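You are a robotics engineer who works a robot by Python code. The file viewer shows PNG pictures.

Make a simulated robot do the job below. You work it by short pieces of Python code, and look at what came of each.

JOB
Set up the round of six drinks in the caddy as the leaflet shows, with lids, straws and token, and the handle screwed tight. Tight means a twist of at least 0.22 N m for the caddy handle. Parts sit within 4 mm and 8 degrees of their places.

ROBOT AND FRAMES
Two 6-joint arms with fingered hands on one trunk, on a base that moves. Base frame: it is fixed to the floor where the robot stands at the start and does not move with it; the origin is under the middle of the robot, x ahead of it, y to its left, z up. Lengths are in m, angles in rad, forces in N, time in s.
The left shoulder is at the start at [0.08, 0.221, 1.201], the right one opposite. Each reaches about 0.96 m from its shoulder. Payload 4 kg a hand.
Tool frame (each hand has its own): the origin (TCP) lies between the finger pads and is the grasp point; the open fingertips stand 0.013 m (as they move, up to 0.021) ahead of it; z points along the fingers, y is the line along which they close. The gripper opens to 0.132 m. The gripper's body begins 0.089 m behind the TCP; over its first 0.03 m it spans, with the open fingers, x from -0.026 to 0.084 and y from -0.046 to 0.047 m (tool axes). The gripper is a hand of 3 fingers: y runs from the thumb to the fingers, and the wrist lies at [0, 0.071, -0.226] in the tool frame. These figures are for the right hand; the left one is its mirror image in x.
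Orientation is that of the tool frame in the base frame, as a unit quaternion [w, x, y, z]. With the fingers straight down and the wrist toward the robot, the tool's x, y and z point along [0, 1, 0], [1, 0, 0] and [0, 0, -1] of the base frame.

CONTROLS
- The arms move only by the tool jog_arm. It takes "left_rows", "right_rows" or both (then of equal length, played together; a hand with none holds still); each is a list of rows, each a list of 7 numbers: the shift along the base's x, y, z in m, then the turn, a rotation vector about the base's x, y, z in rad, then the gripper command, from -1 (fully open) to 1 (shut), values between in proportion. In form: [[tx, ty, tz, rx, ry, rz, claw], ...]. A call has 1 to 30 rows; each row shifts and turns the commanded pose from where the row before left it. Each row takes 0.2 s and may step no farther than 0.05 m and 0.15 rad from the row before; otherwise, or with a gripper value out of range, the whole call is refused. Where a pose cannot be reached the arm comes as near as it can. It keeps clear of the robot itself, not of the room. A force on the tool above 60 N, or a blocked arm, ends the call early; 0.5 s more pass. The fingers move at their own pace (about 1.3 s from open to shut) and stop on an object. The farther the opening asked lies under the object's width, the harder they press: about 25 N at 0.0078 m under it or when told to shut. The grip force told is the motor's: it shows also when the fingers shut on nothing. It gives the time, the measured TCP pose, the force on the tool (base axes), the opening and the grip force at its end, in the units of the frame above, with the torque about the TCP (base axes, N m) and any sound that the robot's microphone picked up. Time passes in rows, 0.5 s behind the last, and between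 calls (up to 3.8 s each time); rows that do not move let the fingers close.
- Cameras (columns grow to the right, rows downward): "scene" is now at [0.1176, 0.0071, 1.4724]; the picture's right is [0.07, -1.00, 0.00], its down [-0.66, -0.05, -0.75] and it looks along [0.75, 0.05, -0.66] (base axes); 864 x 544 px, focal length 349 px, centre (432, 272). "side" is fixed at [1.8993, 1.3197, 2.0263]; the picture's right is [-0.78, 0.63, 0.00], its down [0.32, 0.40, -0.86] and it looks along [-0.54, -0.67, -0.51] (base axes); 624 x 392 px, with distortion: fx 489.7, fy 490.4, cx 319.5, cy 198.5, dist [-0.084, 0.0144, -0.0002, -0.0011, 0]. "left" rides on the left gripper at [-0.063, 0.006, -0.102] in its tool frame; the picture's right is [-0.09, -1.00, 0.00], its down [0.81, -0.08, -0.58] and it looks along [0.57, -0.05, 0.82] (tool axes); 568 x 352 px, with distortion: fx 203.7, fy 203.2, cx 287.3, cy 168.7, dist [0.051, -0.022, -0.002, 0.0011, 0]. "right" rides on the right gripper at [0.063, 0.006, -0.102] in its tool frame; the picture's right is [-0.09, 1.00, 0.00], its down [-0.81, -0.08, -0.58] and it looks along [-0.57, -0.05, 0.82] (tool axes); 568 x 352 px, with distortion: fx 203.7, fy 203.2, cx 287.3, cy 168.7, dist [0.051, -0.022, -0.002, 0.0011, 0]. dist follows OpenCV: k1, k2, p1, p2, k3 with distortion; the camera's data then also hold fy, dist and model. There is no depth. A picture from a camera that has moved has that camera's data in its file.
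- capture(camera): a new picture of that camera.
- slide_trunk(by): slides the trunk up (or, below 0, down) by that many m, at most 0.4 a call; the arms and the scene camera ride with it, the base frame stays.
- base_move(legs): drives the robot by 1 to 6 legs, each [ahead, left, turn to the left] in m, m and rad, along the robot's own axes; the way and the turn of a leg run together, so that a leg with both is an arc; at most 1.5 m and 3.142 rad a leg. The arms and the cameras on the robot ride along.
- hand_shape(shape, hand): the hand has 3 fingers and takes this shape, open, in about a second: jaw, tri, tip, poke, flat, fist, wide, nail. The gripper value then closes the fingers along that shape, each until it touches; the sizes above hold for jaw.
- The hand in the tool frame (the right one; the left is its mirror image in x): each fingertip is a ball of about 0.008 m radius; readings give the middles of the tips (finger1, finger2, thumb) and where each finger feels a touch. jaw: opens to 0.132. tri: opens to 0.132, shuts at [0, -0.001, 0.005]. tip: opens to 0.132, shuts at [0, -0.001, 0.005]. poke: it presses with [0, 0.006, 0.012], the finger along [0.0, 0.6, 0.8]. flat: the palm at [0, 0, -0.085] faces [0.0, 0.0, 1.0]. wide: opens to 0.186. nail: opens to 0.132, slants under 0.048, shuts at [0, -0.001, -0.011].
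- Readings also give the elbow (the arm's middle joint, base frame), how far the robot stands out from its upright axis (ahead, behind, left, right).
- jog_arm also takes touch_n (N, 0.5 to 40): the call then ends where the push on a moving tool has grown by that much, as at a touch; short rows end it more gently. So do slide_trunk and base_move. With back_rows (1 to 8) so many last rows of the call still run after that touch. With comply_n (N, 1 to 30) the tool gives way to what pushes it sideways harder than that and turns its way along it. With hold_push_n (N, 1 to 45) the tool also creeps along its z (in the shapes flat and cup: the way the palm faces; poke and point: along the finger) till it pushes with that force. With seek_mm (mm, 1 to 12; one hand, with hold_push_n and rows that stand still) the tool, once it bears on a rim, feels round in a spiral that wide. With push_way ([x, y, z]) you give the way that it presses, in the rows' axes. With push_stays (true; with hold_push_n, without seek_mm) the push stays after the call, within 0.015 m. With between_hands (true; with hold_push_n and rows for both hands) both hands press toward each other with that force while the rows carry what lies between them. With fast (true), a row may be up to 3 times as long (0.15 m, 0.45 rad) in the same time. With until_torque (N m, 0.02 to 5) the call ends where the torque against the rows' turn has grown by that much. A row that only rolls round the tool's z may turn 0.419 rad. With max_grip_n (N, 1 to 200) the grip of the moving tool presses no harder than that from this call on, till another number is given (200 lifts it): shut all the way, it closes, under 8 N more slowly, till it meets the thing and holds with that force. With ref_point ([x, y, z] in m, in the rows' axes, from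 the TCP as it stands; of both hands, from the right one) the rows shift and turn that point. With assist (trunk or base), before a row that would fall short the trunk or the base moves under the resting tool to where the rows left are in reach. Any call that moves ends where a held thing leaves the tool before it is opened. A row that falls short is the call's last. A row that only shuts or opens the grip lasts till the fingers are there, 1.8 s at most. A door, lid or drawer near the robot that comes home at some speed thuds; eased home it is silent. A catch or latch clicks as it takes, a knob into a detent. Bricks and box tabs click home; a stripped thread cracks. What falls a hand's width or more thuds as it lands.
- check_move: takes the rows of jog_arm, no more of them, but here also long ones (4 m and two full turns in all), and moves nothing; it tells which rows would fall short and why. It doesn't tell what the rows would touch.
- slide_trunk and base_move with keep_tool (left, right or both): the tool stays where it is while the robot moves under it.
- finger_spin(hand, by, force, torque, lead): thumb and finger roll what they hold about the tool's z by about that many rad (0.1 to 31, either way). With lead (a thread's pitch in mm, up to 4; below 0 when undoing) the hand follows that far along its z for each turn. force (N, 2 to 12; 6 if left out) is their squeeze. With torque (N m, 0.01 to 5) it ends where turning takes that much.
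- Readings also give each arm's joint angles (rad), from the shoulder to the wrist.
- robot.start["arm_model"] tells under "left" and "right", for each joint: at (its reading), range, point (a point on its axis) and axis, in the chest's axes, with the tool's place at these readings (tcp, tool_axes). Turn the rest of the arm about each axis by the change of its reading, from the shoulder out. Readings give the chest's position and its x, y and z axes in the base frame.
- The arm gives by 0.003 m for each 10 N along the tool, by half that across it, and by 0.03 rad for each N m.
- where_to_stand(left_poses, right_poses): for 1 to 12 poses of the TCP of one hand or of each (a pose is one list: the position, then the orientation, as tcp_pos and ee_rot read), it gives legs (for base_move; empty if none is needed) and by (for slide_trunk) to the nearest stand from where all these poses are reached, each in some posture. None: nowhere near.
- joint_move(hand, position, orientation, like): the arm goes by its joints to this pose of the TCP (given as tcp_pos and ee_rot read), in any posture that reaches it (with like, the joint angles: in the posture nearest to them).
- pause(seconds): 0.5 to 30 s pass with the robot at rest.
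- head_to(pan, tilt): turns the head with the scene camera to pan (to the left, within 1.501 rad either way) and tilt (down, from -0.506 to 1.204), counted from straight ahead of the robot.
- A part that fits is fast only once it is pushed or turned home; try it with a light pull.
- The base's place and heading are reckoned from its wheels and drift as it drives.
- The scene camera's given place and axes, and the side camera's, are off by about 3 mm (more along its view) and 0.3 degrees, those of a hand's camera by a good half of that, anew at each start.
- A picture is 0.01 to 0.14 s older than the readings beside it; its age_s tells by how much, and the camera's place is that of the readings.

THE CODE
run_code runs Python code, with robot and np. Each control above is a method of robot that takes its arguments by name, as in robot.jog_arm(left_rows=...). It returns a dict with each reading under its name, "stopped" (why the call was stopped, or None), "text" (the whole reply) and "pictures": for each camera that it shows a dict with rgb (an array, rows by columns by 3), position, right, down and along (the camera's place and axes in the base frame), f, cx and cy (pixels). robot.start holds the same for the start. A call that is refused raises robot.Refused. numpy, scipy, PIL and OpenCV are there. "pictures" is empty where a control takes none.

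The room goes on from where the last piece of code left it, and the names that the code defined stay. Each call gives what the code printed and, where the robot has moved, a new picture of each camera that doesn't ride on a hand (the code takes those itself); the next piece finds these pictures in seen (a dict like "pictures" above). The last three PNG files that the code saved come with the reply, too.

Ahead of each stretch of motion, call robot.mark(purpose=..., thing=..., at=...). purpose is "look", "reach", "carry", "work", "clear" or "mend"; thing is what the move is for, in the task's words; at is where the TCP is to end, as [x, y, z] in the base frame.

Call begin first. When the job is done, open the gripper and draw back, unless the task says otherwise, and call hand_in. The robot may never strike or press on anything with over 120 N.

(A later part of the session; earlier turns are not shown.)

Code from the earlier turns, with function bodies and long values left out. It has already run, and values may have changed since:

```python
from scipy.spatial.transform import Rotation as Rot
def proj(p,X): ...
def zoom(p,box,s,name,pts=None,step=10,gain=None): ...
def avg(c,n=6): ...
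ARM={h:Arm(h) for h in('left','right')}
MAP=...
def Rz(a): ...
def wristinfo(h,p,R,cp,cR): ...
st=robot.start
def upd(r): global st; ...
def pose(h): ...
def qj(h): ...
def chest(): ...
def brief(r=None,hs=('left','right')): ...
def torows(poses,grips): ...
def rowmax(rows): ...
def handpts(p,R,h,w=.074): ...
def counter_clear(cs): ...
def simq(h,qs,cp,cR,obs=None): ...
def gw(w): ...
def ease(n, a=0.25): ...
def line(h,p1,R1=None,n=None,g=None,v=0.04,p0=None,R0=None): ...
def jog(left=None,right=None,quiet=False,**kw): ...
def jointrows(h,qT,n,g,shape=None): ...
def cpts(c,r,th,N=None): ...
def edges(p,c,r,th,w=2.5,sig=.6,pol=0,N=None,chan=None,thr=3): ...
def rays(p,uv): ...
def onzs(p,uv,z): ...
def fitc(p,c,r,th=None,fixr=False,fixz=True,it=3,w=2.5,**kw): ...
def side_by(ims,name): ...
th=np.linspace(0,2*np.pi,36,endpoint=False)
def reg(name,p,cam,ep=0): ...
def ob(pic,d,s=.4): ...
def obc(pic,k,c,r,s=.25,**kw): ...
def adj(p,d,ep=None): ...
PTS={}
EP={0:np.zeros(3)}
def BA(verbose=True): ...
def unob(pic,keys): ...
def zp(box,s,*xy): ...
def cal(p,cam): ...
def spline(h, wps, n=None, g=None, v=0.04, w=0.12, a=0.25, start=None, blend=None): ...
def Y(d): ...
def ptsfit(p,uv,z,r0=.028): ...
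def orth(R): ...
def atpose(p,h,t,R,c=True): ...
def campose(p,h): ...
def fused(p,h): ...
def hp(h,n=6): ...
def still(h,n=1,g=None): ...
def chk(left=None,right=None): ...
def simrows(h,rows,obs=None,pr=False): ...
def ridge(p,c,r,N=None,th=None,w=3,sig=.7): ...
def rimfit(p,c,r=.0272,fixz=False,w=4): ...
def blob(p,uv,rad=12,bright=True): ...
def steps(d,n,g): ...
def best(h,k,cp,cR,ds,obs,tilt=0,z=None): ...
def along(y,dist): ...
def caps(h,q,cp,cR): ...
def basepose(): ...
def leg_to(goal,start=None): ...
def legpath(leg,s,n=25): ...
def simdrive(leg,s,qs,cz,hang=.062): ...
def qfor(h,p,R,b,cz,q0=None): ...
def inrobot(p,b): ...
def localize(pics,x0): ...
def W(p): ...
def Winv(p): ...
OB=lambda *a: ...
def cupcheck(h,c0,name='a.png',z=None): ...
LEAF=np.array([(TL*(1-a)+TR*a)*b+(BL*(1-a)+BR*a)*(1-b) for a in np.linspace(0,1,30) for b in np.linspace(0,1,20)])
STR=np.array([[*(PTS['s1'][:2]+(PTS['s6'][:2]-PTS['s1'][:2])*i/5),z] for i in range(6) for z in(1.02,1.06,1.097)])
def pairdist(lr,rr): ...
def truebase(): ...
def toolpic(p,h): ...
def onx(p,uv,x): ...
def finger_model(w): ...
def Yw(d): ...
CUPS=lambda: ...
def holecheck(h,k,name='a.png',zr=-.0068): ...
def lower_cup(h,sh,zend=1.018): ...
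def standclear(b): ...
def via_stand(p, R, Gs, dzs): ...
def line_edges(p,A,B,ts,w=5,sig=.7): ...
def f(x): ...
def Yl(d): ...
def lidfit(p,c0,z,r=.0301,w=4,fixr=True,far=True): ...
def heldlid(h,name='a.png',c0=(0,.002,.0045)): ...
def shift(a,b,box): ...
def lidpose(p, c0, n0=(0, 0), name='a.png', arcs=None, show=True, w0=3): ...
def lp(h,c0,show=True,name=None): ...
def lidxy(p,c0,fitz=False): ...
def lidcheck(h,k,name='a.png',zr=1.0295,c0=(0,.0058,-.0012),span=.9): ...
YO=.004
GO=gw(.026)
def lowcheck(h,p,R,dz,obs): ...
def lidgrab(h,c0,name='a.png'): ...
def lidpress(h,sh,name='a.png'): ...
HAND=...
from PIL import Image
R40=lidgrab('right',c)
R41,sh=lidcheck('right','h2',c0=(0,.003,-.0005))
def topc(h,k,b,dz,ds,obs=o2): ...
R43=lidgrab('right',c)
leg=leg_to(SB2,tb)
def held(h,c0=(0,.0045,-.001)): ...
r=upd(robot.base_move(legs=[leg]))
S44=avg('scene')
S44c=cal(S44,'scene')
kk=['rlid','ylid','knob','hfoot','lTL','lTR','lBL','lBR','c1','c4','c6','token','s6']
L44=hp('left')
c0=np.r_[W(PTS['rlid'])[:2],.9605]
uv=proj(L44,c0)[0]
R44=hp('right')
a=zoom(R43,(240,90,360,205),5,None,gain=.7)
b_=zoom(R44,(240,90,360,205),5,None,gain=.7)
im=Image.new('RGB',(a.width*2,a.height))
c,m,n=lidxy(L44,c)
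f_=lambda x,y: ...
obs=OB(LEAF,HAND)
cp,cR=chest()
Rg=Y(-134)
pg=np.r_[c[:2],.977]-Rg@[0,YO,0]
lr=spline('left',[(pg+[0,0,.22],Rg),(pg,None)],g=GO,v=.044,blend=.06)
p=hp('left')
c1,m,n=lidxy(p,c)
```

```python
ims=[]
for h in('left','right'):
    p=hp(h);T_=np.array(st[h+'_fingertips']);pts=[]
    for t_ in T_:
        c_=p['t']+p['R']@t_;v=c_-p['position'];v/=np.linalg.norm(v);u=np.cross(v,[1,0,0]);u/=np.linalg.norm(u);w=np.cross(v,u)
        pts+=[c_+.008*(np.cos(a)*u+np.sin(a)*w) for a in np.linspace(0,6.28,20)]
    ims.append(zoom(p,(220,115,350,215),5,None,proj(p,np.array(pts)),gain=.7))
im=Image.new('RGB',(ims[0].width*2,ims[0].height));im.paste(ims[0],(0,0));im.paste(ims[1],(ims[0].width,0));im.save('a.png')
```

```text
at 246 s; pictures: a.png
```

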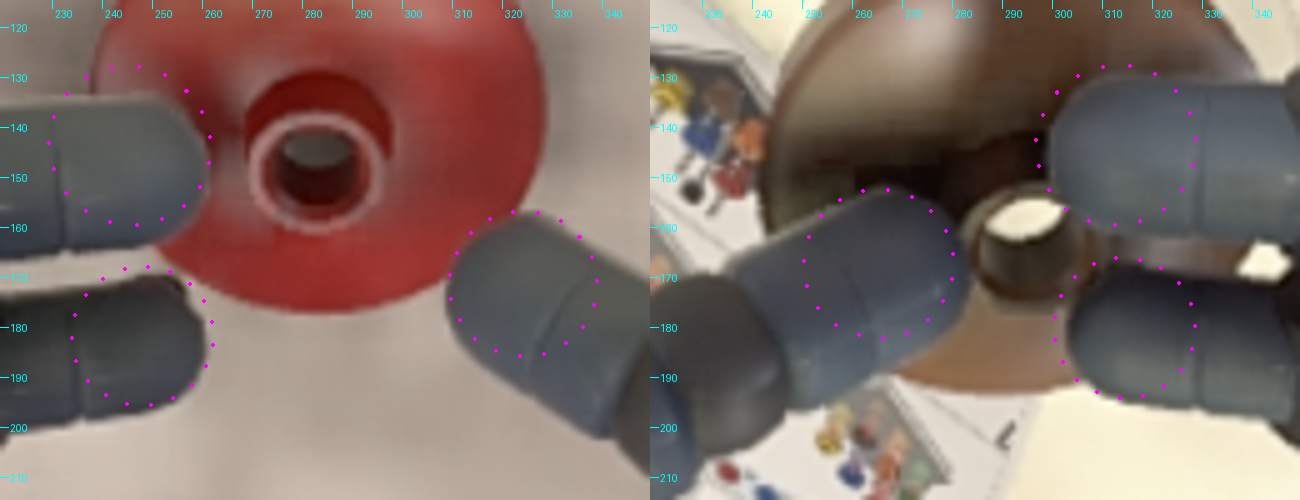

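```python
def lidgrab(h,c0,name='a.png',f=2.2):
    p=hp(h);c,m,n=lidxy(p,[c0[0],c0[1],.9605]);c,m,n=lidxy(p,c);o=p['R'].T@(c-p['t']);print('lid',c,m,n,'tool',o,'tcp',p['t'])
    d=c-p['t']-p['R']@[.001 if h=='left' else -.0003,YO,0];print('corr',d[:2])
    assert np.hypot(*d[:2])<.008 and m<.3
    zc=p['R'][:,2];rv=np.cross(zc,[0,0,-1.]);rv=rv if np.linalg.norm(rv)>.006 else rv*0
    dz=p['t'][2]-.955
    jog(**{h:[[d[0],d[1],-.004,*map(float,rv),GO]]+steps([0,0,-(dz-.004)],5,GO)},touch_n=3)
    jog(**{h:still(h,1,1.)+still(h,3,1.)},max_grip_n=f,hold_push_n=3);print(st[h+'_fingertips'])
    p=hp(h);c,m,n=lidxy(p,p['t']+p['R']@[0,.0045,-.0015],True);print('held',p['R'].T@(c-p['t']),m,n)
    zoom(p,(210,65,370,210),5,name,proj(p,np.r_[cpts(c,.0301,th),cpts(c-[0,0,.0083],.0301,th)]),gain=.7);return p
L45=lidgrab('left',c1)
held('right')
```

```text
lid [0.9763 0.43   0.9605] 0.08 [21, 14] tool [-0.0007  0.0015  0.0183] tcp [0.9747 0.4293 0.9788]
corr [-0.0004 -0.0029]
t 248.3 stopped: stopped in row 6 (left hand): the force on the tool changed by as much as was asked; the commanded pose now lies on the row's line, as far along as the tool got | base [0.6976, 1.0104, -1.107] chest z 1.5743
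  left [0.9739, 0.4252, 0.9596] yaw -134.2 z [ 0.003  0.001 -1.   ] F [0.2, -1.1, 2.0] T [-0.05, 0.02, 0.02] w 0.0255 g 0.1 q [-0.307  0.583  0.82   0.642 -1.04   1.976]
  + left_touch [None, None, [-0.0005, -0.0203, -0.0009]]
  + right_touch [[0.0069, 0.01, -0.0052], [-0.0063, 0.0108, -0.0055], [0.0014, -0.0045, -0.0087]]
  + left joints allow a turn about the tool's z of [0.524, -0.698]
  + stopped in row 6 (left hand) the force on the tool changed by as much as was asked; the commanded pose now lies on the row's line, as far along as the tool got
t 250.4 stopped: None | base [0.6977, 1.0104, -1.107] chest z 1.5743
  left [0.9731, 0.4247, 0.9591] yaw -134.2 z [ 0.004 -0.002 -1.   ] F [1.2, 0.5, 2.9] T [0.0, 0.02, -0.02] w 0.0121 g 1.9 q [-0.307  0.588  0.81   0.644 -1.033  1.972]
  + left_mean force [0.56, 0.41, 2.89]
  + left_touch [[-0.0072, 0.0109, -0.0054], [0.0071, 0.0081, -0.004], [-0.0005, -0.008, -0.0059]]
  + right_mean force [-0.03, -0.07, -0.12]
  + right_touch [[0.0065, 0.0104, -0.0047], [-0.0069, 0.0117, -0.0058], [0.0006, -0.0038, -0.0082]]
  + left joints allow a turn about the tool's z of [0.524, -0.698]
[[-0.0117, 0.016, -0.0106], [0.0118, 0.0135, -0.0112], [-0.0009, -0.0128, -0.0134]]
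held [-0.0005  0.0035 -0.0018] 0.06 [21, 12]
right held [-0.0006  0.0045 -0.0004] 0.08 [19, 13]
at 250 s; pictures: scene, side, a.png
```

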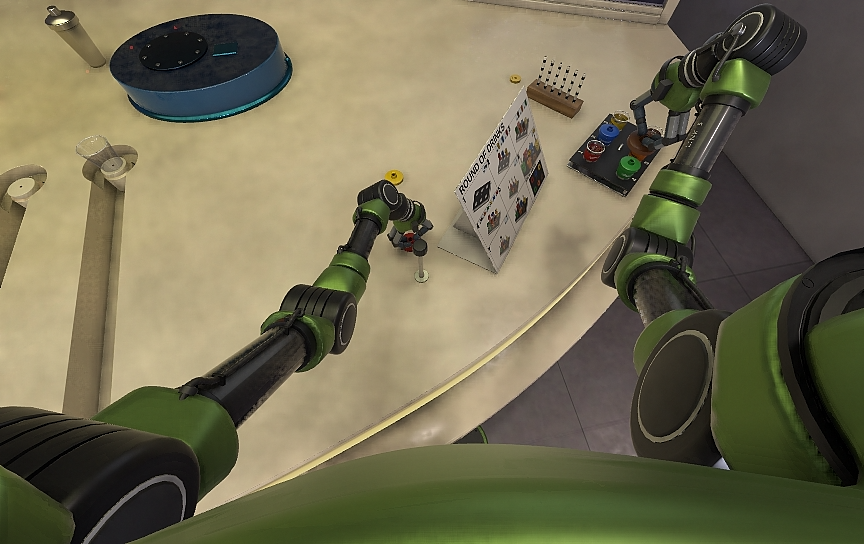

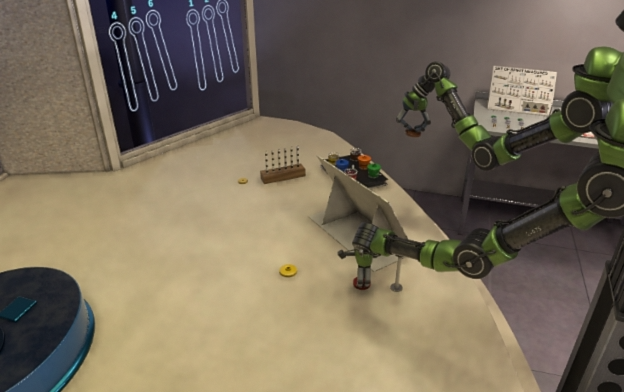

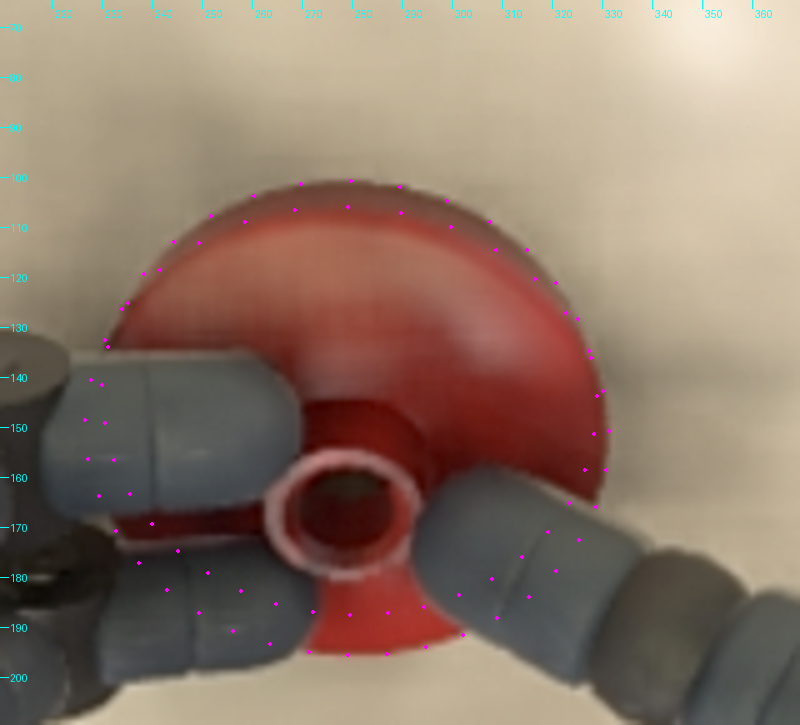

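```python
for MR in([.105,-.06,.05],[.10,-.08,.02],[.115,-.07,.05]):
    MR=np.array(MR);cp_=np.r_[MR[:2],1.574];print(MR,standclear(MR))
    for h,k in(('right','h6'),('left','h1'),('right','h3')):
        for z in(1.03,1.12):print('  ',h,k,z,[tuple(map(float,x)) for x in best(h,k,cp_,Rz(MR[2]),[20,32,45,60,75],np.r_[LEAF,STR],z=z)])
```

```text
[ 0.105 -0.06   0.05 ] (np.float64(0.109), np.float64(0.117))
   right h6 1.03 [(20.0, 0.362, 0.224, 0.06, 14.0), (32.0, 0.366, 0.214, 0.21, 14.0), (45.0, 0.372, 0.207, 0.3, 14.0), (60.0, 0.382, 0.204, 0.33, 14.0), (75.0, 0.392, 0.207, 0.23, 14.0)]
   right h6 1.12 [(20.0, 0.286, 0.254, 0.02, 14.0), (32.0, 0.291, 0.245, 0.04, 14.0), (45.0, 0.299, 0.239, 0.06, 14.0), (60.0, 0.31, 0.236, 0.1, 14.0), (75.0, 0.323, 0.239, 0.02, 14.0)]
   left h1 1.03 [(20.0, 0.521, 0.126, 0.28, -29.0), (32.0, 0.527, 0.122, 0.52, -29.0), (45.0, 0.536, 0.122, 0.64, -29.0), (60.0, 0.549, 0.127, 0.49, -29.0), (75.0, 0.564, 0.137, 0.34, -29.0)]
   left h1 1.12 [(20.0, 0.472, 0.169, 0.21, -29.0), (32.0, 0.478, 0.164, 0.42, -29.0), (45.0, 0.488, 0.162, 0.42, -29.0), (60.0, 0.502, 0.165, 0.29, -29.0), (75.0, 0.518, 0.173, 0.15, -29.0)]
   right h3 1.03 [(20.0, 0.421, 0.122, 0.02, 4.0), (32.0, 0.426, 0.111, 0.16, 4.0), (45.0, 0.434, 0.1, 0.28, 4.0), (60.0, 0.446, 0.093, 0.37, 4.0), (75.0, 0.459, 0.093, 0.26, 4.0)]
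   right h3 1.12 [(32.0, 0.364, 0.16, 0.14, 4.0), (45.0, 0.374, 0.153, 0.27, 4.0), (60.0, 0.387, 0.148, 0.2, 4.0), (75.0, 0.402, 0.147, 0.05, 4.0)]
[ 0.1  -0.08  0.02] (np.float64(0.112), np.float64(0.121))
   right h6 1.03 [(20.0, 0.37, 0.22, 0.05, 18.0), (32.0, 0.375, 0.212, 0.2, 18.0), (45.0, 0.381, 0.206, 0.31, 18.0), (60.0, 0.391, 0.204, 0.36, 18.0), (75.0, 0.402, 0.208, 0.24, 18.0)]
   right h6 1.12 [(20.0, 0.297, 0.251, 0.02, 18.0), (32.0, 0.302, 0.243, 0.07, 18.0), (45.0, 0.31, 0.238, 0.1, 18.0), (60.0, 0.322, 0.237, 0.14, 18.0), (75.0, 0.335, 0.24, 0.02, 18.0)]
   left h1 1.03 [(20.0, 0.512, 0.127, 0.28, -27.0), (32.0, 0.518, 0.123, 0.52, -27.0), (45.0, 0.527, 0.121, 0.63, -27.0), (60.0, 0.539, 0.126, 0.48, -27.0), (75.0, 0.554, 0.135, 0.33, -27.0)]
   left h1 1.12 [(20.0, 0.461, 0.17, 0.21, -27.0), (32.0, 0.468, 0.165, 0.41, -27.0), (45.0, 0.478, 0.162, 0.41, -27.0), (60.0, 0.492, 0.164, 0.28, -27.0), (75.0, 0.508, 0.172, 0.14, -27.0)]
   right h3 1.03 [(20.0, 0.43, 0.119, 0.01, 7.0), (32.0, 0.436, 0.108, 0.16, 7.0), (45.0, 0.444, 0.098, 0.28, 7.0), (60.0, 0.456, 0.093, 0.37, 7.0), (75.0, 0.469, 0.093, 0.26, 7.0)]
   right h3 1.12 [(32.0, 0.375, 0.158, 0.14, 7.0), (45.0, 0.385, 0.151, 0.27, 7.0), (60.0, 0.398, 0.147, 0.21, 7.0), (75.0, 0.413, 0.148, 0.06, 7.0)]
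[ 0.115 -0.07   0.05 ] (np.float64(0.097), np.float64(0.105))
   right h6 1.03 [(20.0, 0.358, 0.221, 0.07, 17.0), (32.0, 0.363, 0.212, 0.22, 17.0), (45.0, 0.369, 0.206, 0.28, 17.0), (60.0, 0.378, 0.204, 0.31, 17.0), (75.0, 0.388, 0.208, 0.23, 17.0)]
   right h6 1.12 [(20.0, 0.282, 0.251, 0.01, 17.0), (32.0, 0.287, 0.244, 0.03, 17.0), (45.0, 0.295, 0.238, 0.05, 17.0), (60.0, 0.306, 0.236, 0.09, 17.0), (75.0, 0.319, 0.24, 0.02, 17.0)]
   left h1 1.03 [(20.0, 0.511, 0.126, 0.28, -29.0), (32.0, 0.516, 0.122, 0.52, -29.0), (45.0, 0.525, 0.122, 0.63, -29.0), (60.0, 0.538, 0.126, 0.48, -29.0), (75.0, 0.553, 0.136, 0.33, -29.0)]
   left h1 1.12 [(20.0, 0.46, 0.169, 0.21, -29.0), (32.0, 0.466, 0.164, 0.41, -29.0), (45.0, 0.476, 0.162, 0.41, -29.0), (60.0, 0.49, 0.165, 0.28, -29.0), (75.0, 0.506, 0.173, 0.14, -29.0)]
   right h3 1.03 [(20.0, 0.415, 0.12, 0.02, 6.0), (32.0, 0.421, 0.109, 0.16, 6.0), (45.0, 0.428, 0.099, 0.28, 6.0), (60.0, 0.44, 0.093, 0.38, 6.0), (75.0, 0.452, 0.093, 0.25, 6.0)]
   right h3 1.12 [(20.0, 0.351, 0.167, 0.0, 6.0), (32.0, 0.357, 0.159, 0.14, 6.0), (45.0, 0.367, 0.152, 0.28, 6.0), (60.0, 0.38, 0.147, 0.2, 6.0), (75.0, 0.394, 0.147, 0.05, 6.0)]
at 250 s; pictures: none, as the robot has not moved
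```

```python
MR=np.array([.09,-.07,.03]);b=basepose();tb=truebase();cp,cR=chest()
p0,R0=pose('left');pul=np.r_[p0[:2]+[.008,0],1.305]
lr=spline('left',[(p0+[0.003,0,.15],None),(pul,None)],v=.036)
pr_=np.r_[b[:2]+Rz(b[2])[:2,:2]@[.44,-.25],1.17];Rr_=Rz(b[2])@Y(45)
rr=spline('right',[(pr_,Rr_)],n=len(lr))
obs=OB(LEAF,HAND);simrows('left',lr,obs);simrows('right',rr,obs);print(pairdist(lr,rr))
ql,_=ARM['left'].ik(cR.T@(pul-cp),cR.T@R0,qj('left'),it=80);qr,_=ARM['right'].ik(cR.T@(pr_-cp),cR.T@Rr_,qj('right'),it=80)
leg=leg_to(MR,tb);simdrive(leg,tb,{'left':ql,'right':qr},1.574,hang=.02)
print(np.array([standclear(b) for b in legpath(leg,tb)])[::3].T)
ok=chk(lr,rr);print(ok)
```

```text
left 13 rows (np.float64(0.034), np.float64(0.0)) joint margin 0.21 clear 0.045 ikerr 0.0000 arm low 1.157 [-0.29  0.78  1.51  0.56 -1.79  2.46]
right 13 rows (np.float64(0.034), np.float64(0.05)) joint margin 0.11 clear 0.094 ikerr 0.0000 arm low 1.139 [ 0.25 -0.    2.29 -2.54  1.83 -0.73]
0.222
leg [ 0.005 -1.29   1.079] centre-edge 0.198 base-foot 0.029 column-ledge 0.071 {'left': 0.064, 'right': 0.095}
[[0.064 0.123 0.17  0.204 0.226 0.226 0.204 0.17  0.123]
 [0.068 0.132 0.182 0.217 0.238 0.238 0.216 0.181 0.132]]
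True
at 250 s; pictures: scene, side
```

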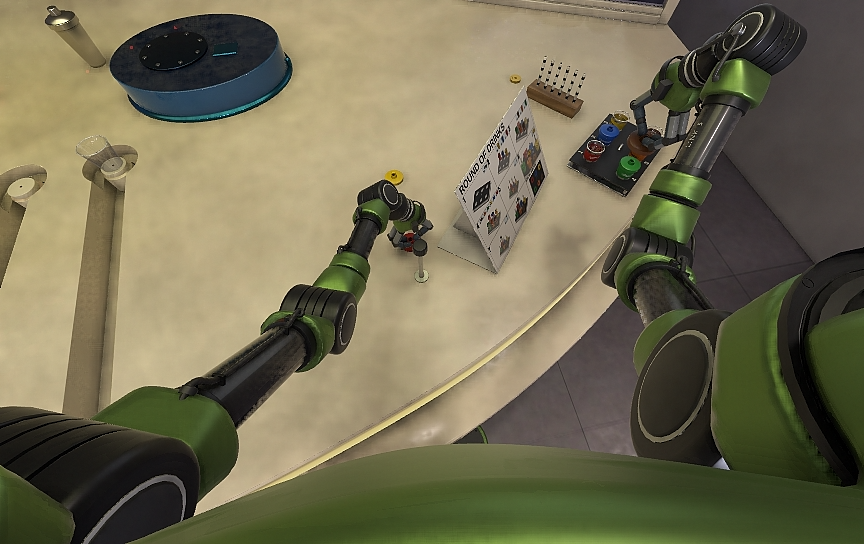

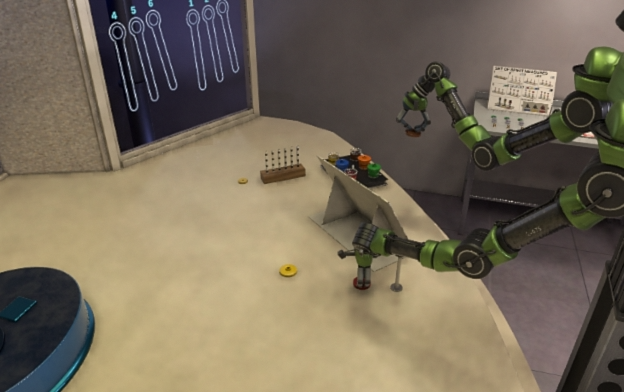

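```python
robot.mark(purpose='carry',thing='red lid and brown lid',at=[float(x) for x in W(np.r_[MAP['h1'],1.061])])
jog(left=lr,right=rr)
held('left');held('right')
def both(name='a.png',box=(230,90,360,205),s=5):
    ims=[zoom(hp(h),box,s,None,gain=.7) for h in('left','right')]
    im=Image.new('RGB',(ims[0].width*2,ims[0].height));im.paste(ims[0],(0,0));im.paste(ims[1],(ims[0].width,0));im.save(name)
both()
```

```text
t 253.6 stopped: None | base [0.6976, 1.0104, -1.107] chest z 1.5733
  left [0.9813, 0.4236, 1.3039] yaw -134.2 z [ 0.003  0.001 -1.   ] F [-0.7, 0.0, -0.2] T [0.01, 0.0, 0.03] w 0.0113 g 2.6 q [-0.295  0.777  1.52   0.564 -1.799  2.466]
  right [0.6718, 0.5061, 1.1695] yaw -18.6 z [ 0.002  0.001 -1.   ] F [0.0, 0.7, 0.8] T [0.0, 0.03, -0.01] w 0.0094 g 1.9 q [ 0.255 -0.007  2.302 -2.531  1.831 -0.728]
  + left_touch [[-0.0068, 0.0116, -0.0083], [0.0077, 0.0064, -0.004], [-0.0011, -0.0063, -0.0091]]
  + right_touch [[0.0077, 0.009, -0.0058], [-0.0055, 0.0119, -0.0063], [-0.0001, -0.0041, -0.0083]]
  + left joints allow a turn about the tool's z of [0.524, -0.698]
  + right joints allow a turn about the tool's z of [0.524, -0.349]
left held [-0.0006  0.0029 -0.001 ] 0.09 [21, 12]
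right held [-0.0004  0.0041 -0.0015] 0.07 [16, 12]
at 254 s; pictures: scene, side, a.png
```

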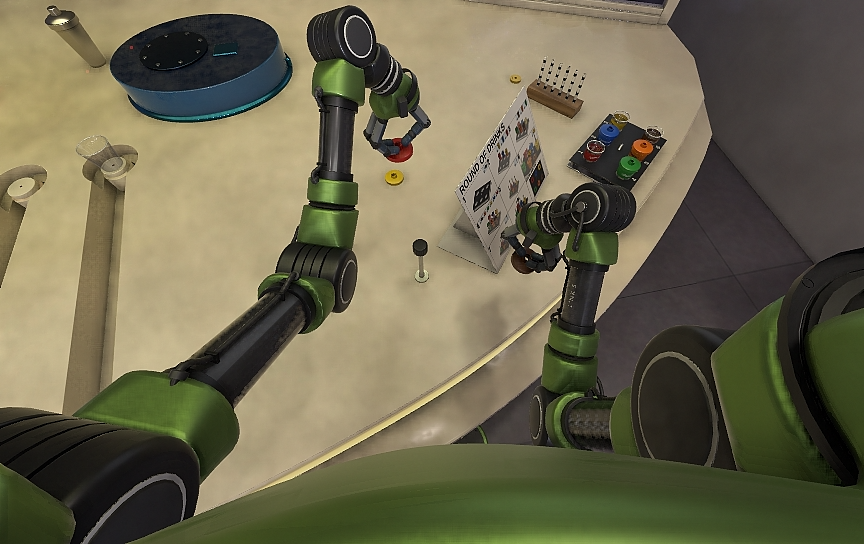

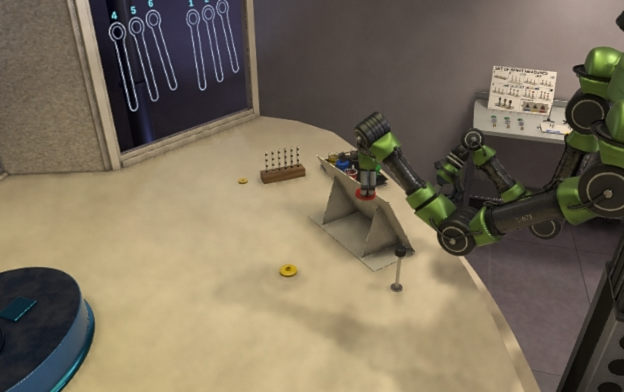

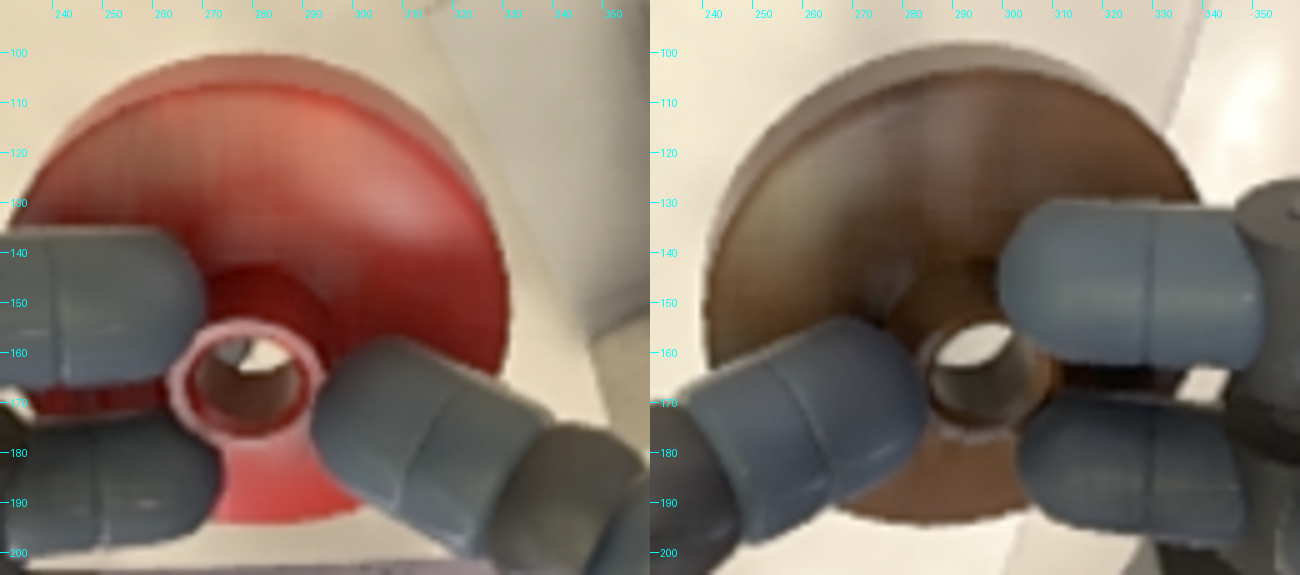

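```python
r=upd(robot.base_move(legs=[leg_to(MR,truebase())]));brief(r,['right','left']);print(truebase())
both('b.png')
S46=avg('scene');S46c=cal(S46,'scene')
kk=['c1','c3','c4','c6','studtop','token','s6','s1','lTR','lBR','lBL','lTL','knob']
uv=proj(S46c,W(np.array([PTS[k] for k in kk])));print(dict(zip(kk,uv.round(1).tolist())))
zoom(S46c,(330,150,600,410),3.8,'a.png',uv,step=20)
```

```text
t 260.9 stopped: None | base [0.0447, -0.0355, -0.029] chest z 1.5733
  right [0.479, -0.2979, 1.1703] yaw 43.1 z [-0.001  0.003 -1.   ] F [-0.2, 0.3, 0.2] T [-0.02, 0.01, 0.04] w 0.008 g 1.4 q [ 0.257 -0.005  2.3   -2.529  1.833 -0.728]
  left [0.6969, -0.064, 1.3032] yaw -72.5 z [-0.     0.002 -1.   ] F [0.1, 0.4, 0.0] T [-0.02, 0.02, -0.03] w 0.0107 g 2.1 q [-0.293  0.775  1.522  0.564 -1.799  2.466]
  + left_touch [[-0.0071, 0.0108, -0.0076], [0.007, 0.0072, -0.0032], [-0.0012, -0.0062, -0.0084]]
  + right_touch [[0.0079, 0.0101, -0.0033], [-0.0069, 0.0101, -0.0041], [0.0001, -0.0039, -0.0091]]
  + cut short leg 1
[ 0.0933 -0.0772  0.0291]
{'c1': [400.1, 266.9], 'c3': [506.6, 285.7], 'c4': [379.9, 340.7], 'c6': [498.0, 364.3], 'studtop': [446.0, 308.8], 'token': [513.5, 182.3], 's6': [509.9, 175.6], 's1': [504.8, 220.3], 'lTR': [371.2, 150.8], 'lBR': [380.3, 258.9], 'lBL': [233.4, 258.9], 'lTL': [196.2, 151.5], 'knob': [181.3, 170.0]}
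at 261 s; pictures: scene, side, b.png, a.png
```

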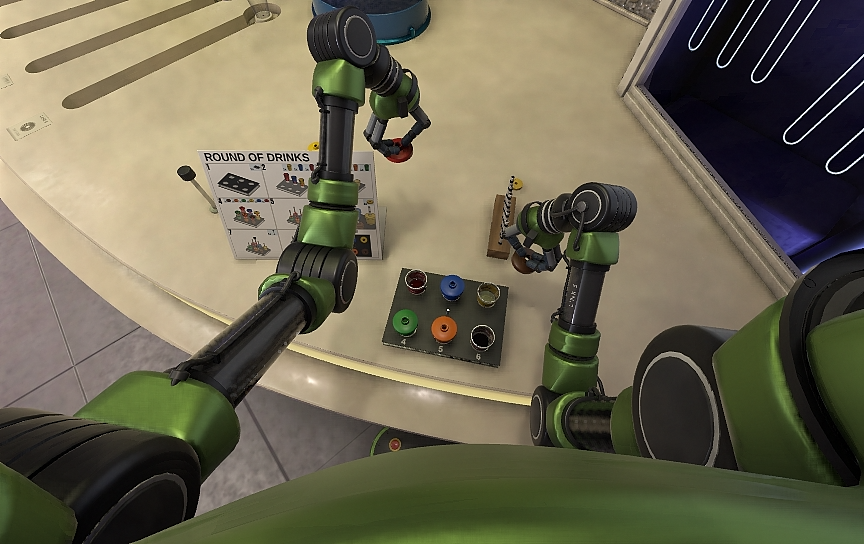

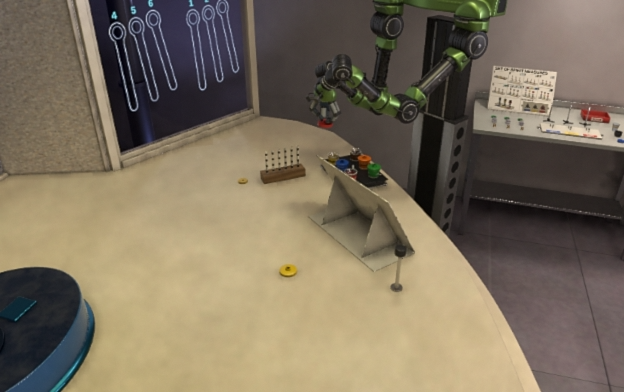

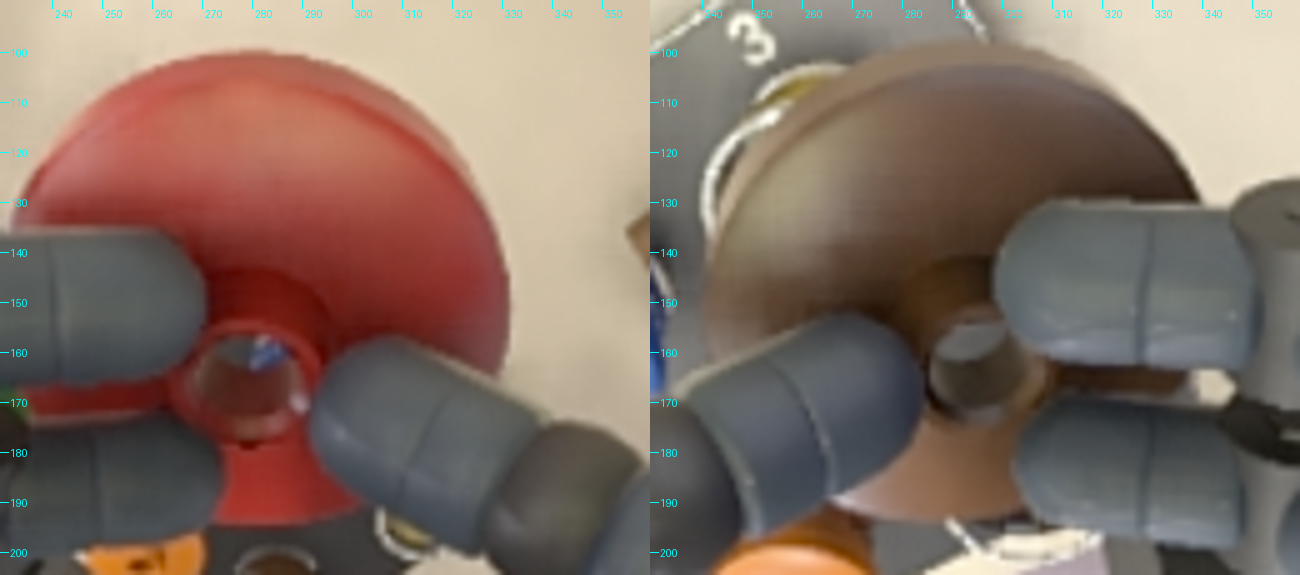

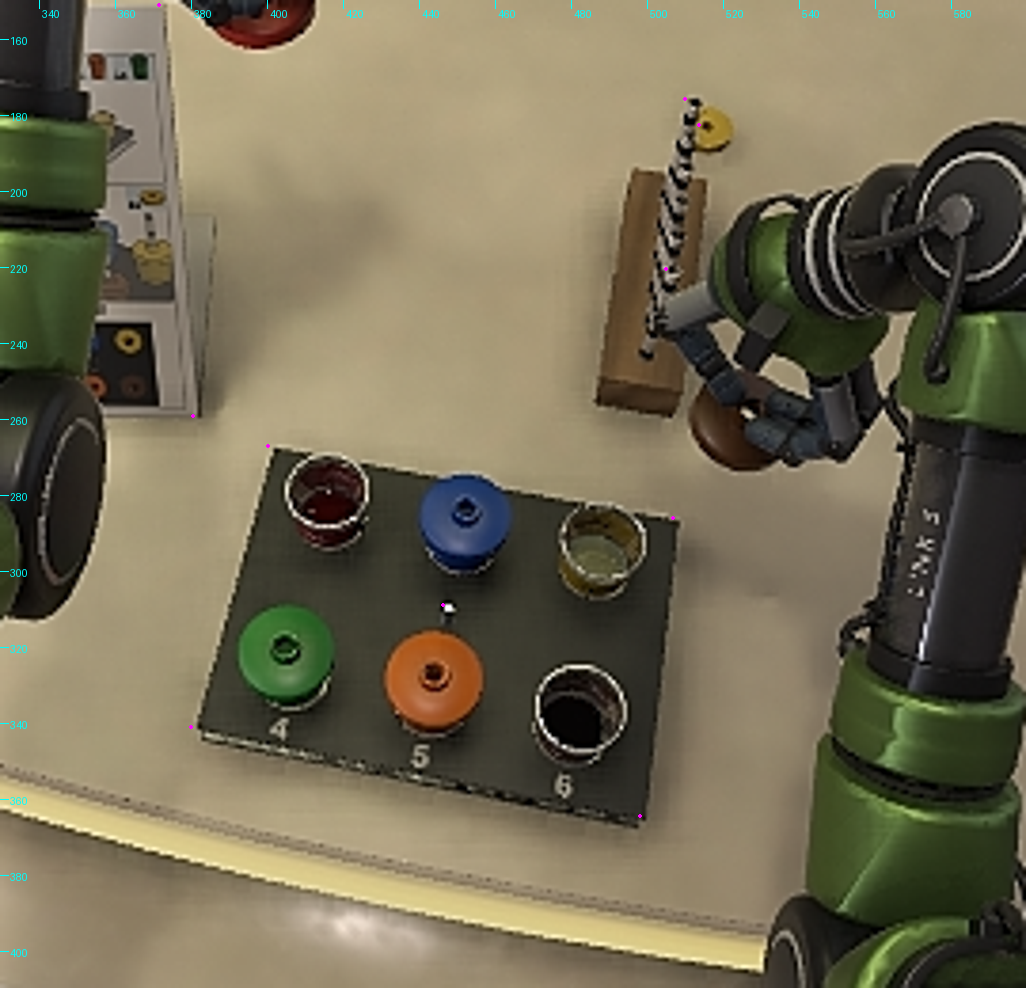

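```python
reg('S46',S46,'scene',8);f_=lambda x,y:(330+x/3.8-.5,150+y/3.8-.5)
ob('S46',{'c1':f_(274,448),'c3':f_(678,520),'c4':f_(198,729),'c6':f_(645,818),'studtop':f_(448,607),'token':f_(707,126),'s6':f_(694,103),'lBR':f_(199,417)})
EP[8]=localize(['S46'],EP[7]);DR=EP[8];print(truebase())
LIDCOL=None;ims=[];LP={}
for h in('left','right'):
    p=hp(h);c_,N_,im=lidpose(p,p['t']+p['R']@[0,.004,-.001],name=None);ims.append(im);LP[h]=(p['R'].T@(c_-p['t']),p['R'].T@N_[:,2])
im=Image.new('RGB',(ims[0].width*2,ims[0].height));im.paste(ims[0],(0,0));im.paste(ims[1],(ims[0].width,0));im.save('a.png')
```

```text
drift [ 0.048  -0.0426  0.0622] res []
[ 0.0948 -0.0753  0.0332]
lid centre [ 0.6959 -0.061   1.3033] tool [-0.0003  0.0029  0.0007] normal [-0.0615  0.0007  0.9981] tilt 3.5 normal in tool [ 0.0585  0.0199 -0.9981] res 0.11 [17, 9, 10, 10]
lid centre [ 0.4766 -0.3013  1.1729] tool [ 0.0006  0.0036 -0.0025] normal [ 0.0585 -0.0248  0.998 ] tilt 3.6 normal in tool [ 0.0565 -0.0273 -0.998 ] res 0.27 [13, 18, 4, 3]
at 261 s; pictures: a.png
```

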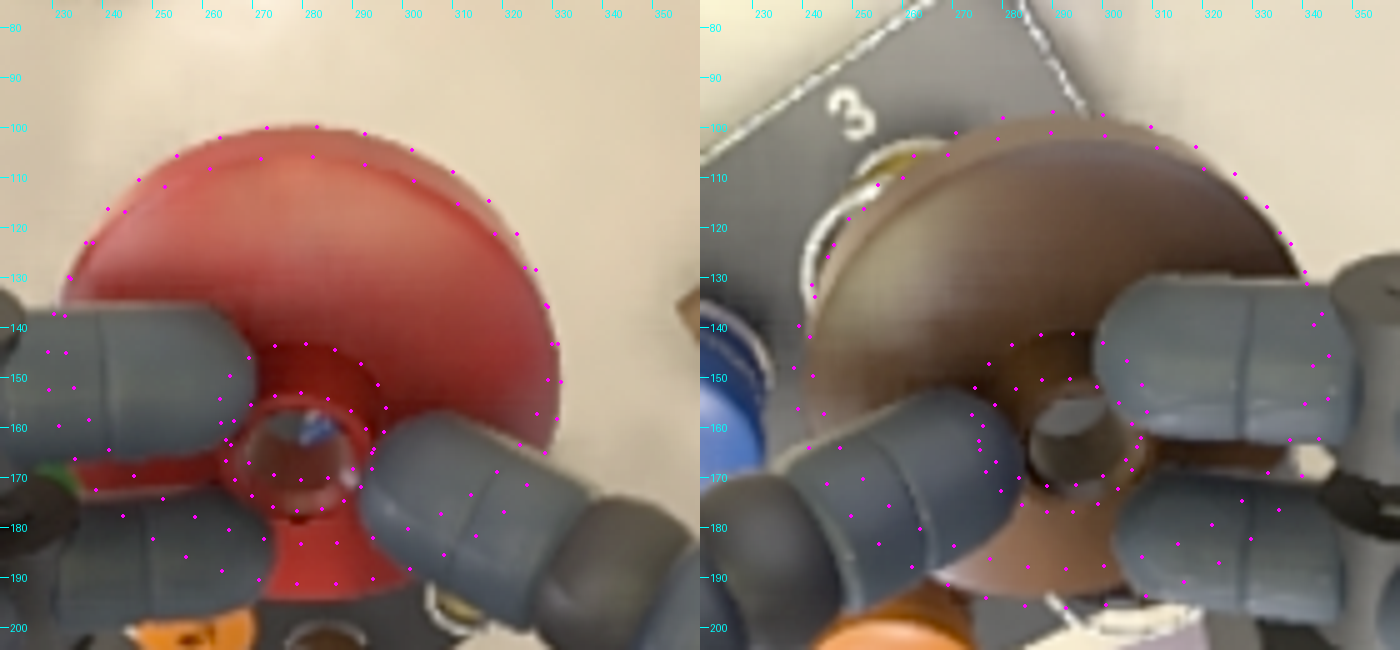

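```python
R46=hp('right',10);p=R46
n_t=np.array([0,.18,-1]);n_w=p['R']@n_t;n_w/=np.linalg.norm(n_w);n0=np.cross([0,0,1],n_w)[:2]
c_,N_,im=lidpose(p,p['t']+p['R']@[-.0005,.004,-.0005],n0=n0,name=None,w0=2)
im.save('a.png');zoom(p,(232,90,352,202),9,'b.png',gain=.55,step=5)
```

```text
lid centre [ 0.4752 -0.3008  1.1695] tool [-0.0008  0.0042  0.0009] normal [-0.1051 -0.1388  0.9847] tilt 10.0 normal in tool [ 0.028   0.1702 -0.985 ] res 0.1 [14, 14, 5, 5]
at 261 s; pictures: a.png, b.png
```

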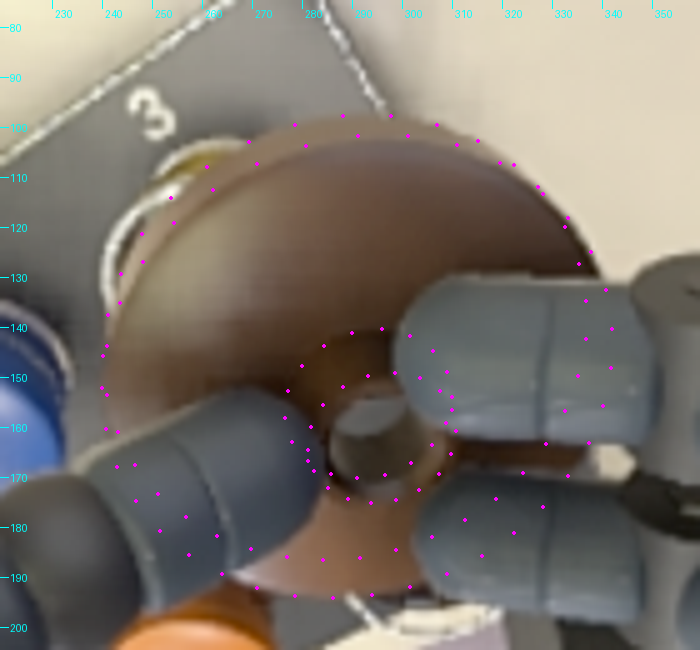

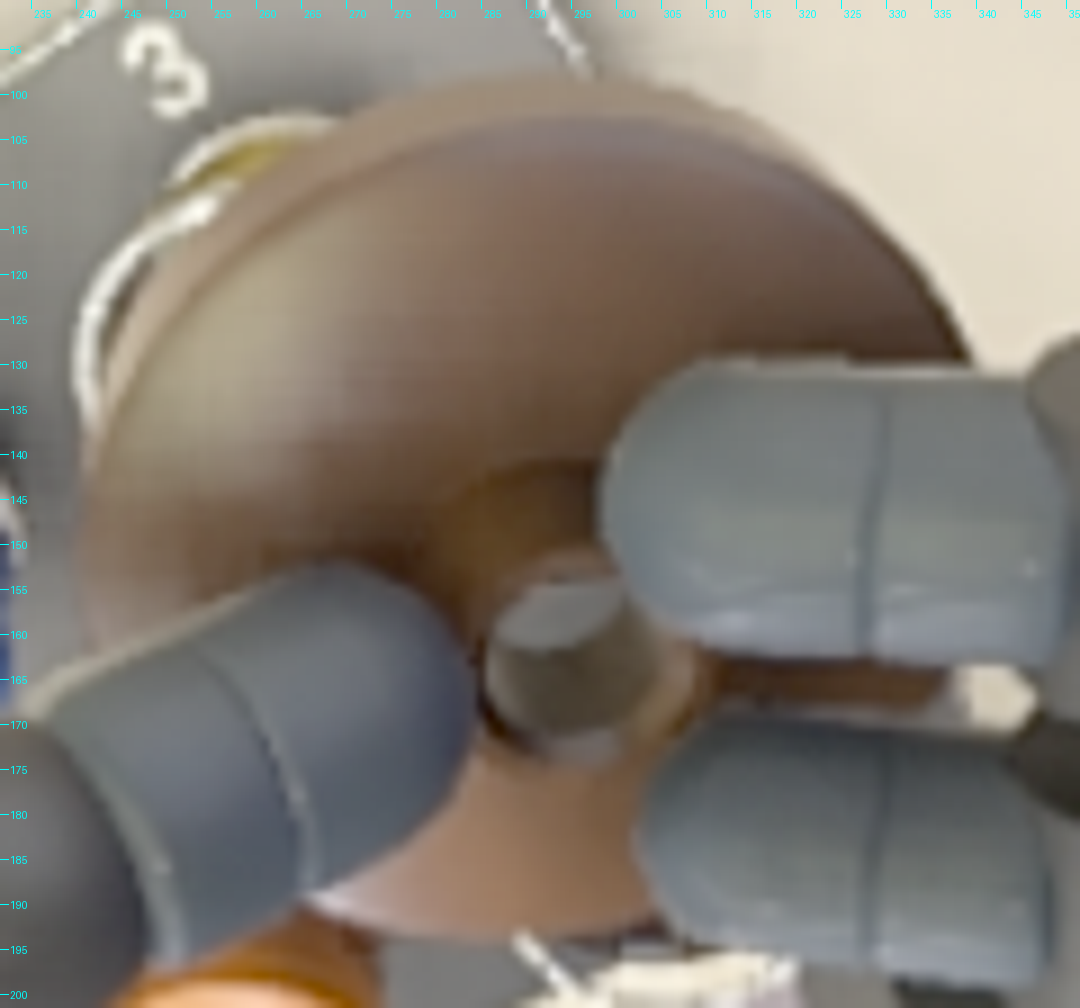

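```python
for nm,p in(('L45',L45),('R43',R43),('R40',R40),('R41',R41)):
    print(nm,end=' ');lidpose(p,p['t']+p['R']@[0,.004,-.0018],show=False,w0=2.5)
p=hp('left',10);n_w=p['R']@[.02,.06,-1];n0=np.cross([0,0,1],n_w)[:2]
cL,NL,im=lidpose(p,p['t']+p['R']@[-.0005,.003,-.0003],n0=n0,name='a.png',w0=2)
```

```text
L45 lid centre [0.9757 0.4276 0.9612] tool [-0.0006  0.0035 -0.0021] normal [-0.0118 -0.007   0.9999] tilt 0.8 normal in tool [ 0.0013 -0.0116 -0.9999] res 0.14 [17, 12, 10, 10]
R43 lid centre [1.0674 0.317  0.9607] tool [-0.0009  0.0056 -0.0015] normal [-0.0028 -0.0166  0.9999] tilt 1.0 normal in tool [ 0.019   0.0021 -0.9998] res 0.07 [17, 17, 9, 8]
R40 lid centre [ 0.9964 -0.0554  0.9607] tool [-0.0001  0.0031 -0.002 ] normal [0.002  0.0069 1.    ] tilt 0.4 normal in tool [-0.0066 -0.0029 -1.    ] res 0.1 [17, 16, 7, 9]
R41 lid centre [ 0.5258 -0.1719  1.0647] tool [ 0.001   0.0034 -0.0032] normal [0.0027 0.0357 0.9994] tilt 2.0 normal in tool [-0.0192 -0.0211 -0.9996] res 0.17 [11, 17, 4, 9]
lid centre [ 0.6959 -0.061   1.303 ] tool [-0.0003  0.0028  0.0011] normal [-0.0725  0.0023  0.9974] tilt 4.2 normal in tool [ 0.0685  0.0248 -0.9973] res 0.12 [17, 9, 10, 10]
at 261 s; pictures: a.png
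```

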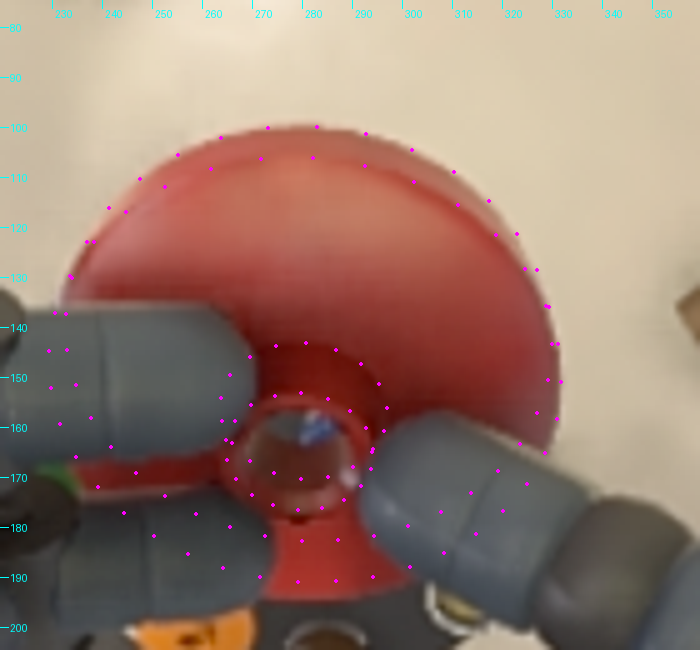

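```python
def level(R,n_t):
    n=R@np.array(n_t,float);n/=np.linalg.norm(n);ax=np.cross(n,[0,0,1.]);s=np.linalg.norm(ax)
    return Rot.from_rotvec(ax/max(s,1e-9)*np.arcsin(s)).as_matrix()@R
oR=np.array([-.0008,.0042,.0007]);nR=[.015,.17,-1];oL=np.array([-.0005,.0029,-.0005]);nL=[0,.04,-1]
RkR=level(Yw(58),nR);RkL=level(Yw(-66),nL)
pkR=np.r_[W(PTS['h6'])[:2]+[.001,-.001],1.063]-RkR@oR;pkL=np.r_[W(PTS['h1'])[:2]+[.001,0],1.063]-RkL@oL
obs=OB(LEAF,STR,CUPS())
rr=spline('right',[(pkR+[.005,-.005,.035],RkR),(pkR,None)],n=12,blend=.04)
pl0,_=pose('left')
lr=spline('left',[(pkL+[.02,-.005,.09],RkL),(pkL,None)],n=12,blend=.06)
simrows('right',rr[:-3],obs);simrows('left',lr[:-3],obs);simrows('right',rr,obs);simrows('left',lr,obs);print(pairdist(lr,rr),chk(lr,rr))
```

```text
right 9 rows (np.float64(0.02), np.float64(0.033)) joint margin 0.09 clear 0.042 ikerr 0.0000 arm low 1.136 [-0.16 -0.33  2.38 -2.77  1.64 -0.71]
left 9 rows (np.float64(0.031), np.float64(0.01)) joint margin 0.21 clear 0.069 ikerr 0.0000 arm low 1.157 [-0.43  0.23  1.83  0.43 -1.55  2.49]
right 12 rows (np.float64(0.02), np.float64(0.033)) joint margin 0.07 clear 0.008 ikerr 0.0000 arm low 1.136 [-0.2  -0.38  2.32 -2.79  1.53 -0.72]
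left 12 rows (np.float64(0.031), np.float64(0.01)) joint margin 0.21 clear 0.026 ikerr 0.0000 arm low 1.149 [-0.44  0.15  1.77  0.44 -1.42  2.44]
0.101 True
at 261 s; pictures: scene, side
```

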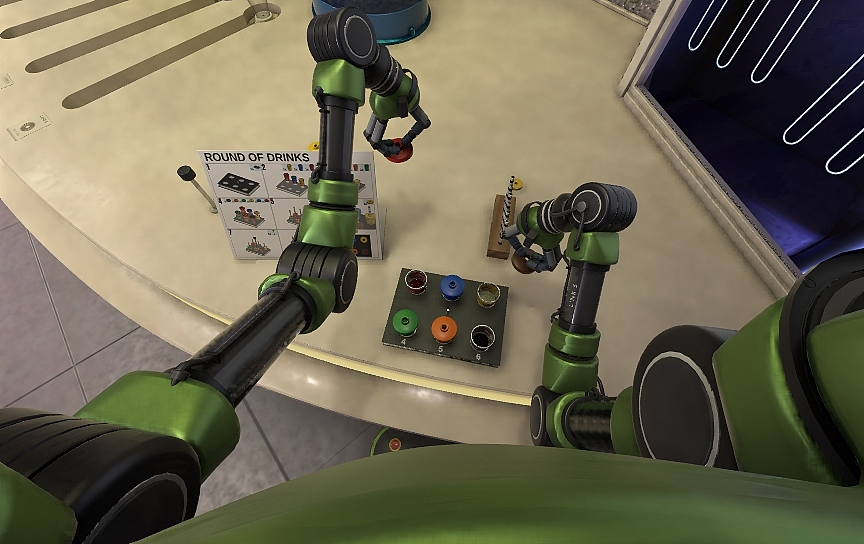

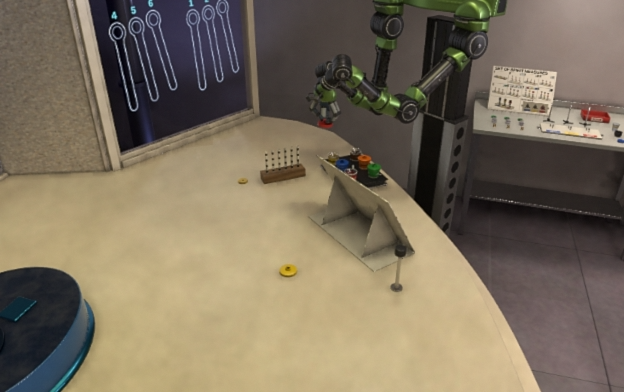

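```python
RkR=level(Yw(66),nR);pkR=np.r_[W(PTS['h6'])[:2]+[.001,-.001],1.063]-RkR@oR
rr=spline('right',[(pkR+[.005,-.005,.035],RkR),(pkR,None)],n=12,blend=.04);simrows('right',rr,obs);assert chk(lr,rr)
robot.mark(purpose='carry',thing='brown lid and red lid',at=[float(x) for x in pkR])
jog(left=lr,right=rr)
R47,shR=lidcheck('right','h6',c0=oR,name='a.png')
lidpose(R47,R47['t']+R47['R']@oR,show=False,w0=2)
L47,shL=lidcheck('left','h1',c0=oL,name='b.png')
lidpose(L47,L47['t']+L47['R']@oL,show=False,w0=2);
```

```text
right 12 rows (np.float64(0.021), np.float64(0.048)) joint margin 0.13 clear 0.006 ikerr 0.0000 arm low 1.136 [-0.19 -0.38  2.31 -2.74  1.59 -0.85]
t 263.7 stopped: None | base [0.0446, -0.0355, -0.029] chest z 1.5744
  left [0.5373, -0.0695, 1.0636] yaw -69.5 z [-0.016  0.034 -0.999] F [-0.5, 0.7, -0.8] T [-0.01, 0.01, 0.01] w 0.01 g 2.1 q [-0.44   0.155  1.77   0.438 -1.421  2.438]
  right [0.3665, -0.1963, 1.0626] yaw 62.5 z [-0.065 -0.15  -0.986] F [0.2, 0.2, -0.7] T [0.03, 0.01, 0.02] w 0.008 g 2.2 q [-0.176 -0.375  2.311 -2.724  1.592 -0.862]
  + left_touch [None, [0.006, 0.0072, -0.0061], [-0.0003, -0.0042, -0.0088]]
  + right_touch [[0.007, 0.0102, -0.004], [-0.0067, 0.0103, -0.0043], [-0.0001, -0.0044, -0.0092]]
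  + left joints allow a turn about the tool's z of [1.047, -0.524]
  + right joints allow a turn about the tool's z of [0.175, -0.524]
lid [ 0.3633 -0.2003  1.0621] 0.08 [17, 6] tool [-0.0006  0.0042  0.0007] free z [ 0.0001  0.0046 -0.0022]
cup [ 0.3632 -0.1994  1.0295] 48 0.07 map [ 0.3624 -0.1979  0.9851] shift [-0.0001  0.0008]
lid centre [ 0.3634 -0.2003  1.0624] tool [-0.0005  0.0042  0.0004] normal [-0.0281 -0.0254  0.9993] tilt 2.2 normal in tool [-0.0021  0.199  -0.98  ] res 0.12 [13, 11, 4, 5]
lid [ 0.537  -0.066   1.0645] 0.19 [20, 11] tool [-0.0015  0.0025 -0.0005] free z [-0.0018  0.0028 -0.0013]
cup [ 0.5334 -0.0654  1.0295] 47 0.12 map [ 0.535  -0.0653  0.9849] shift [-0.0037  0.0006]
lid centre [ 0.5368 -0.0664  1.0633] tool [-0.0011  0.0021  0.0007] normal [-0.1335 -0.0229  0.9908] tilt 7.8 normal in tool [ 0.1343  0.0618 -0.989 ] res 0.17 [14, 9, 8, 6]
at 264 s; pictures: scene, side, a.png, b.png
```

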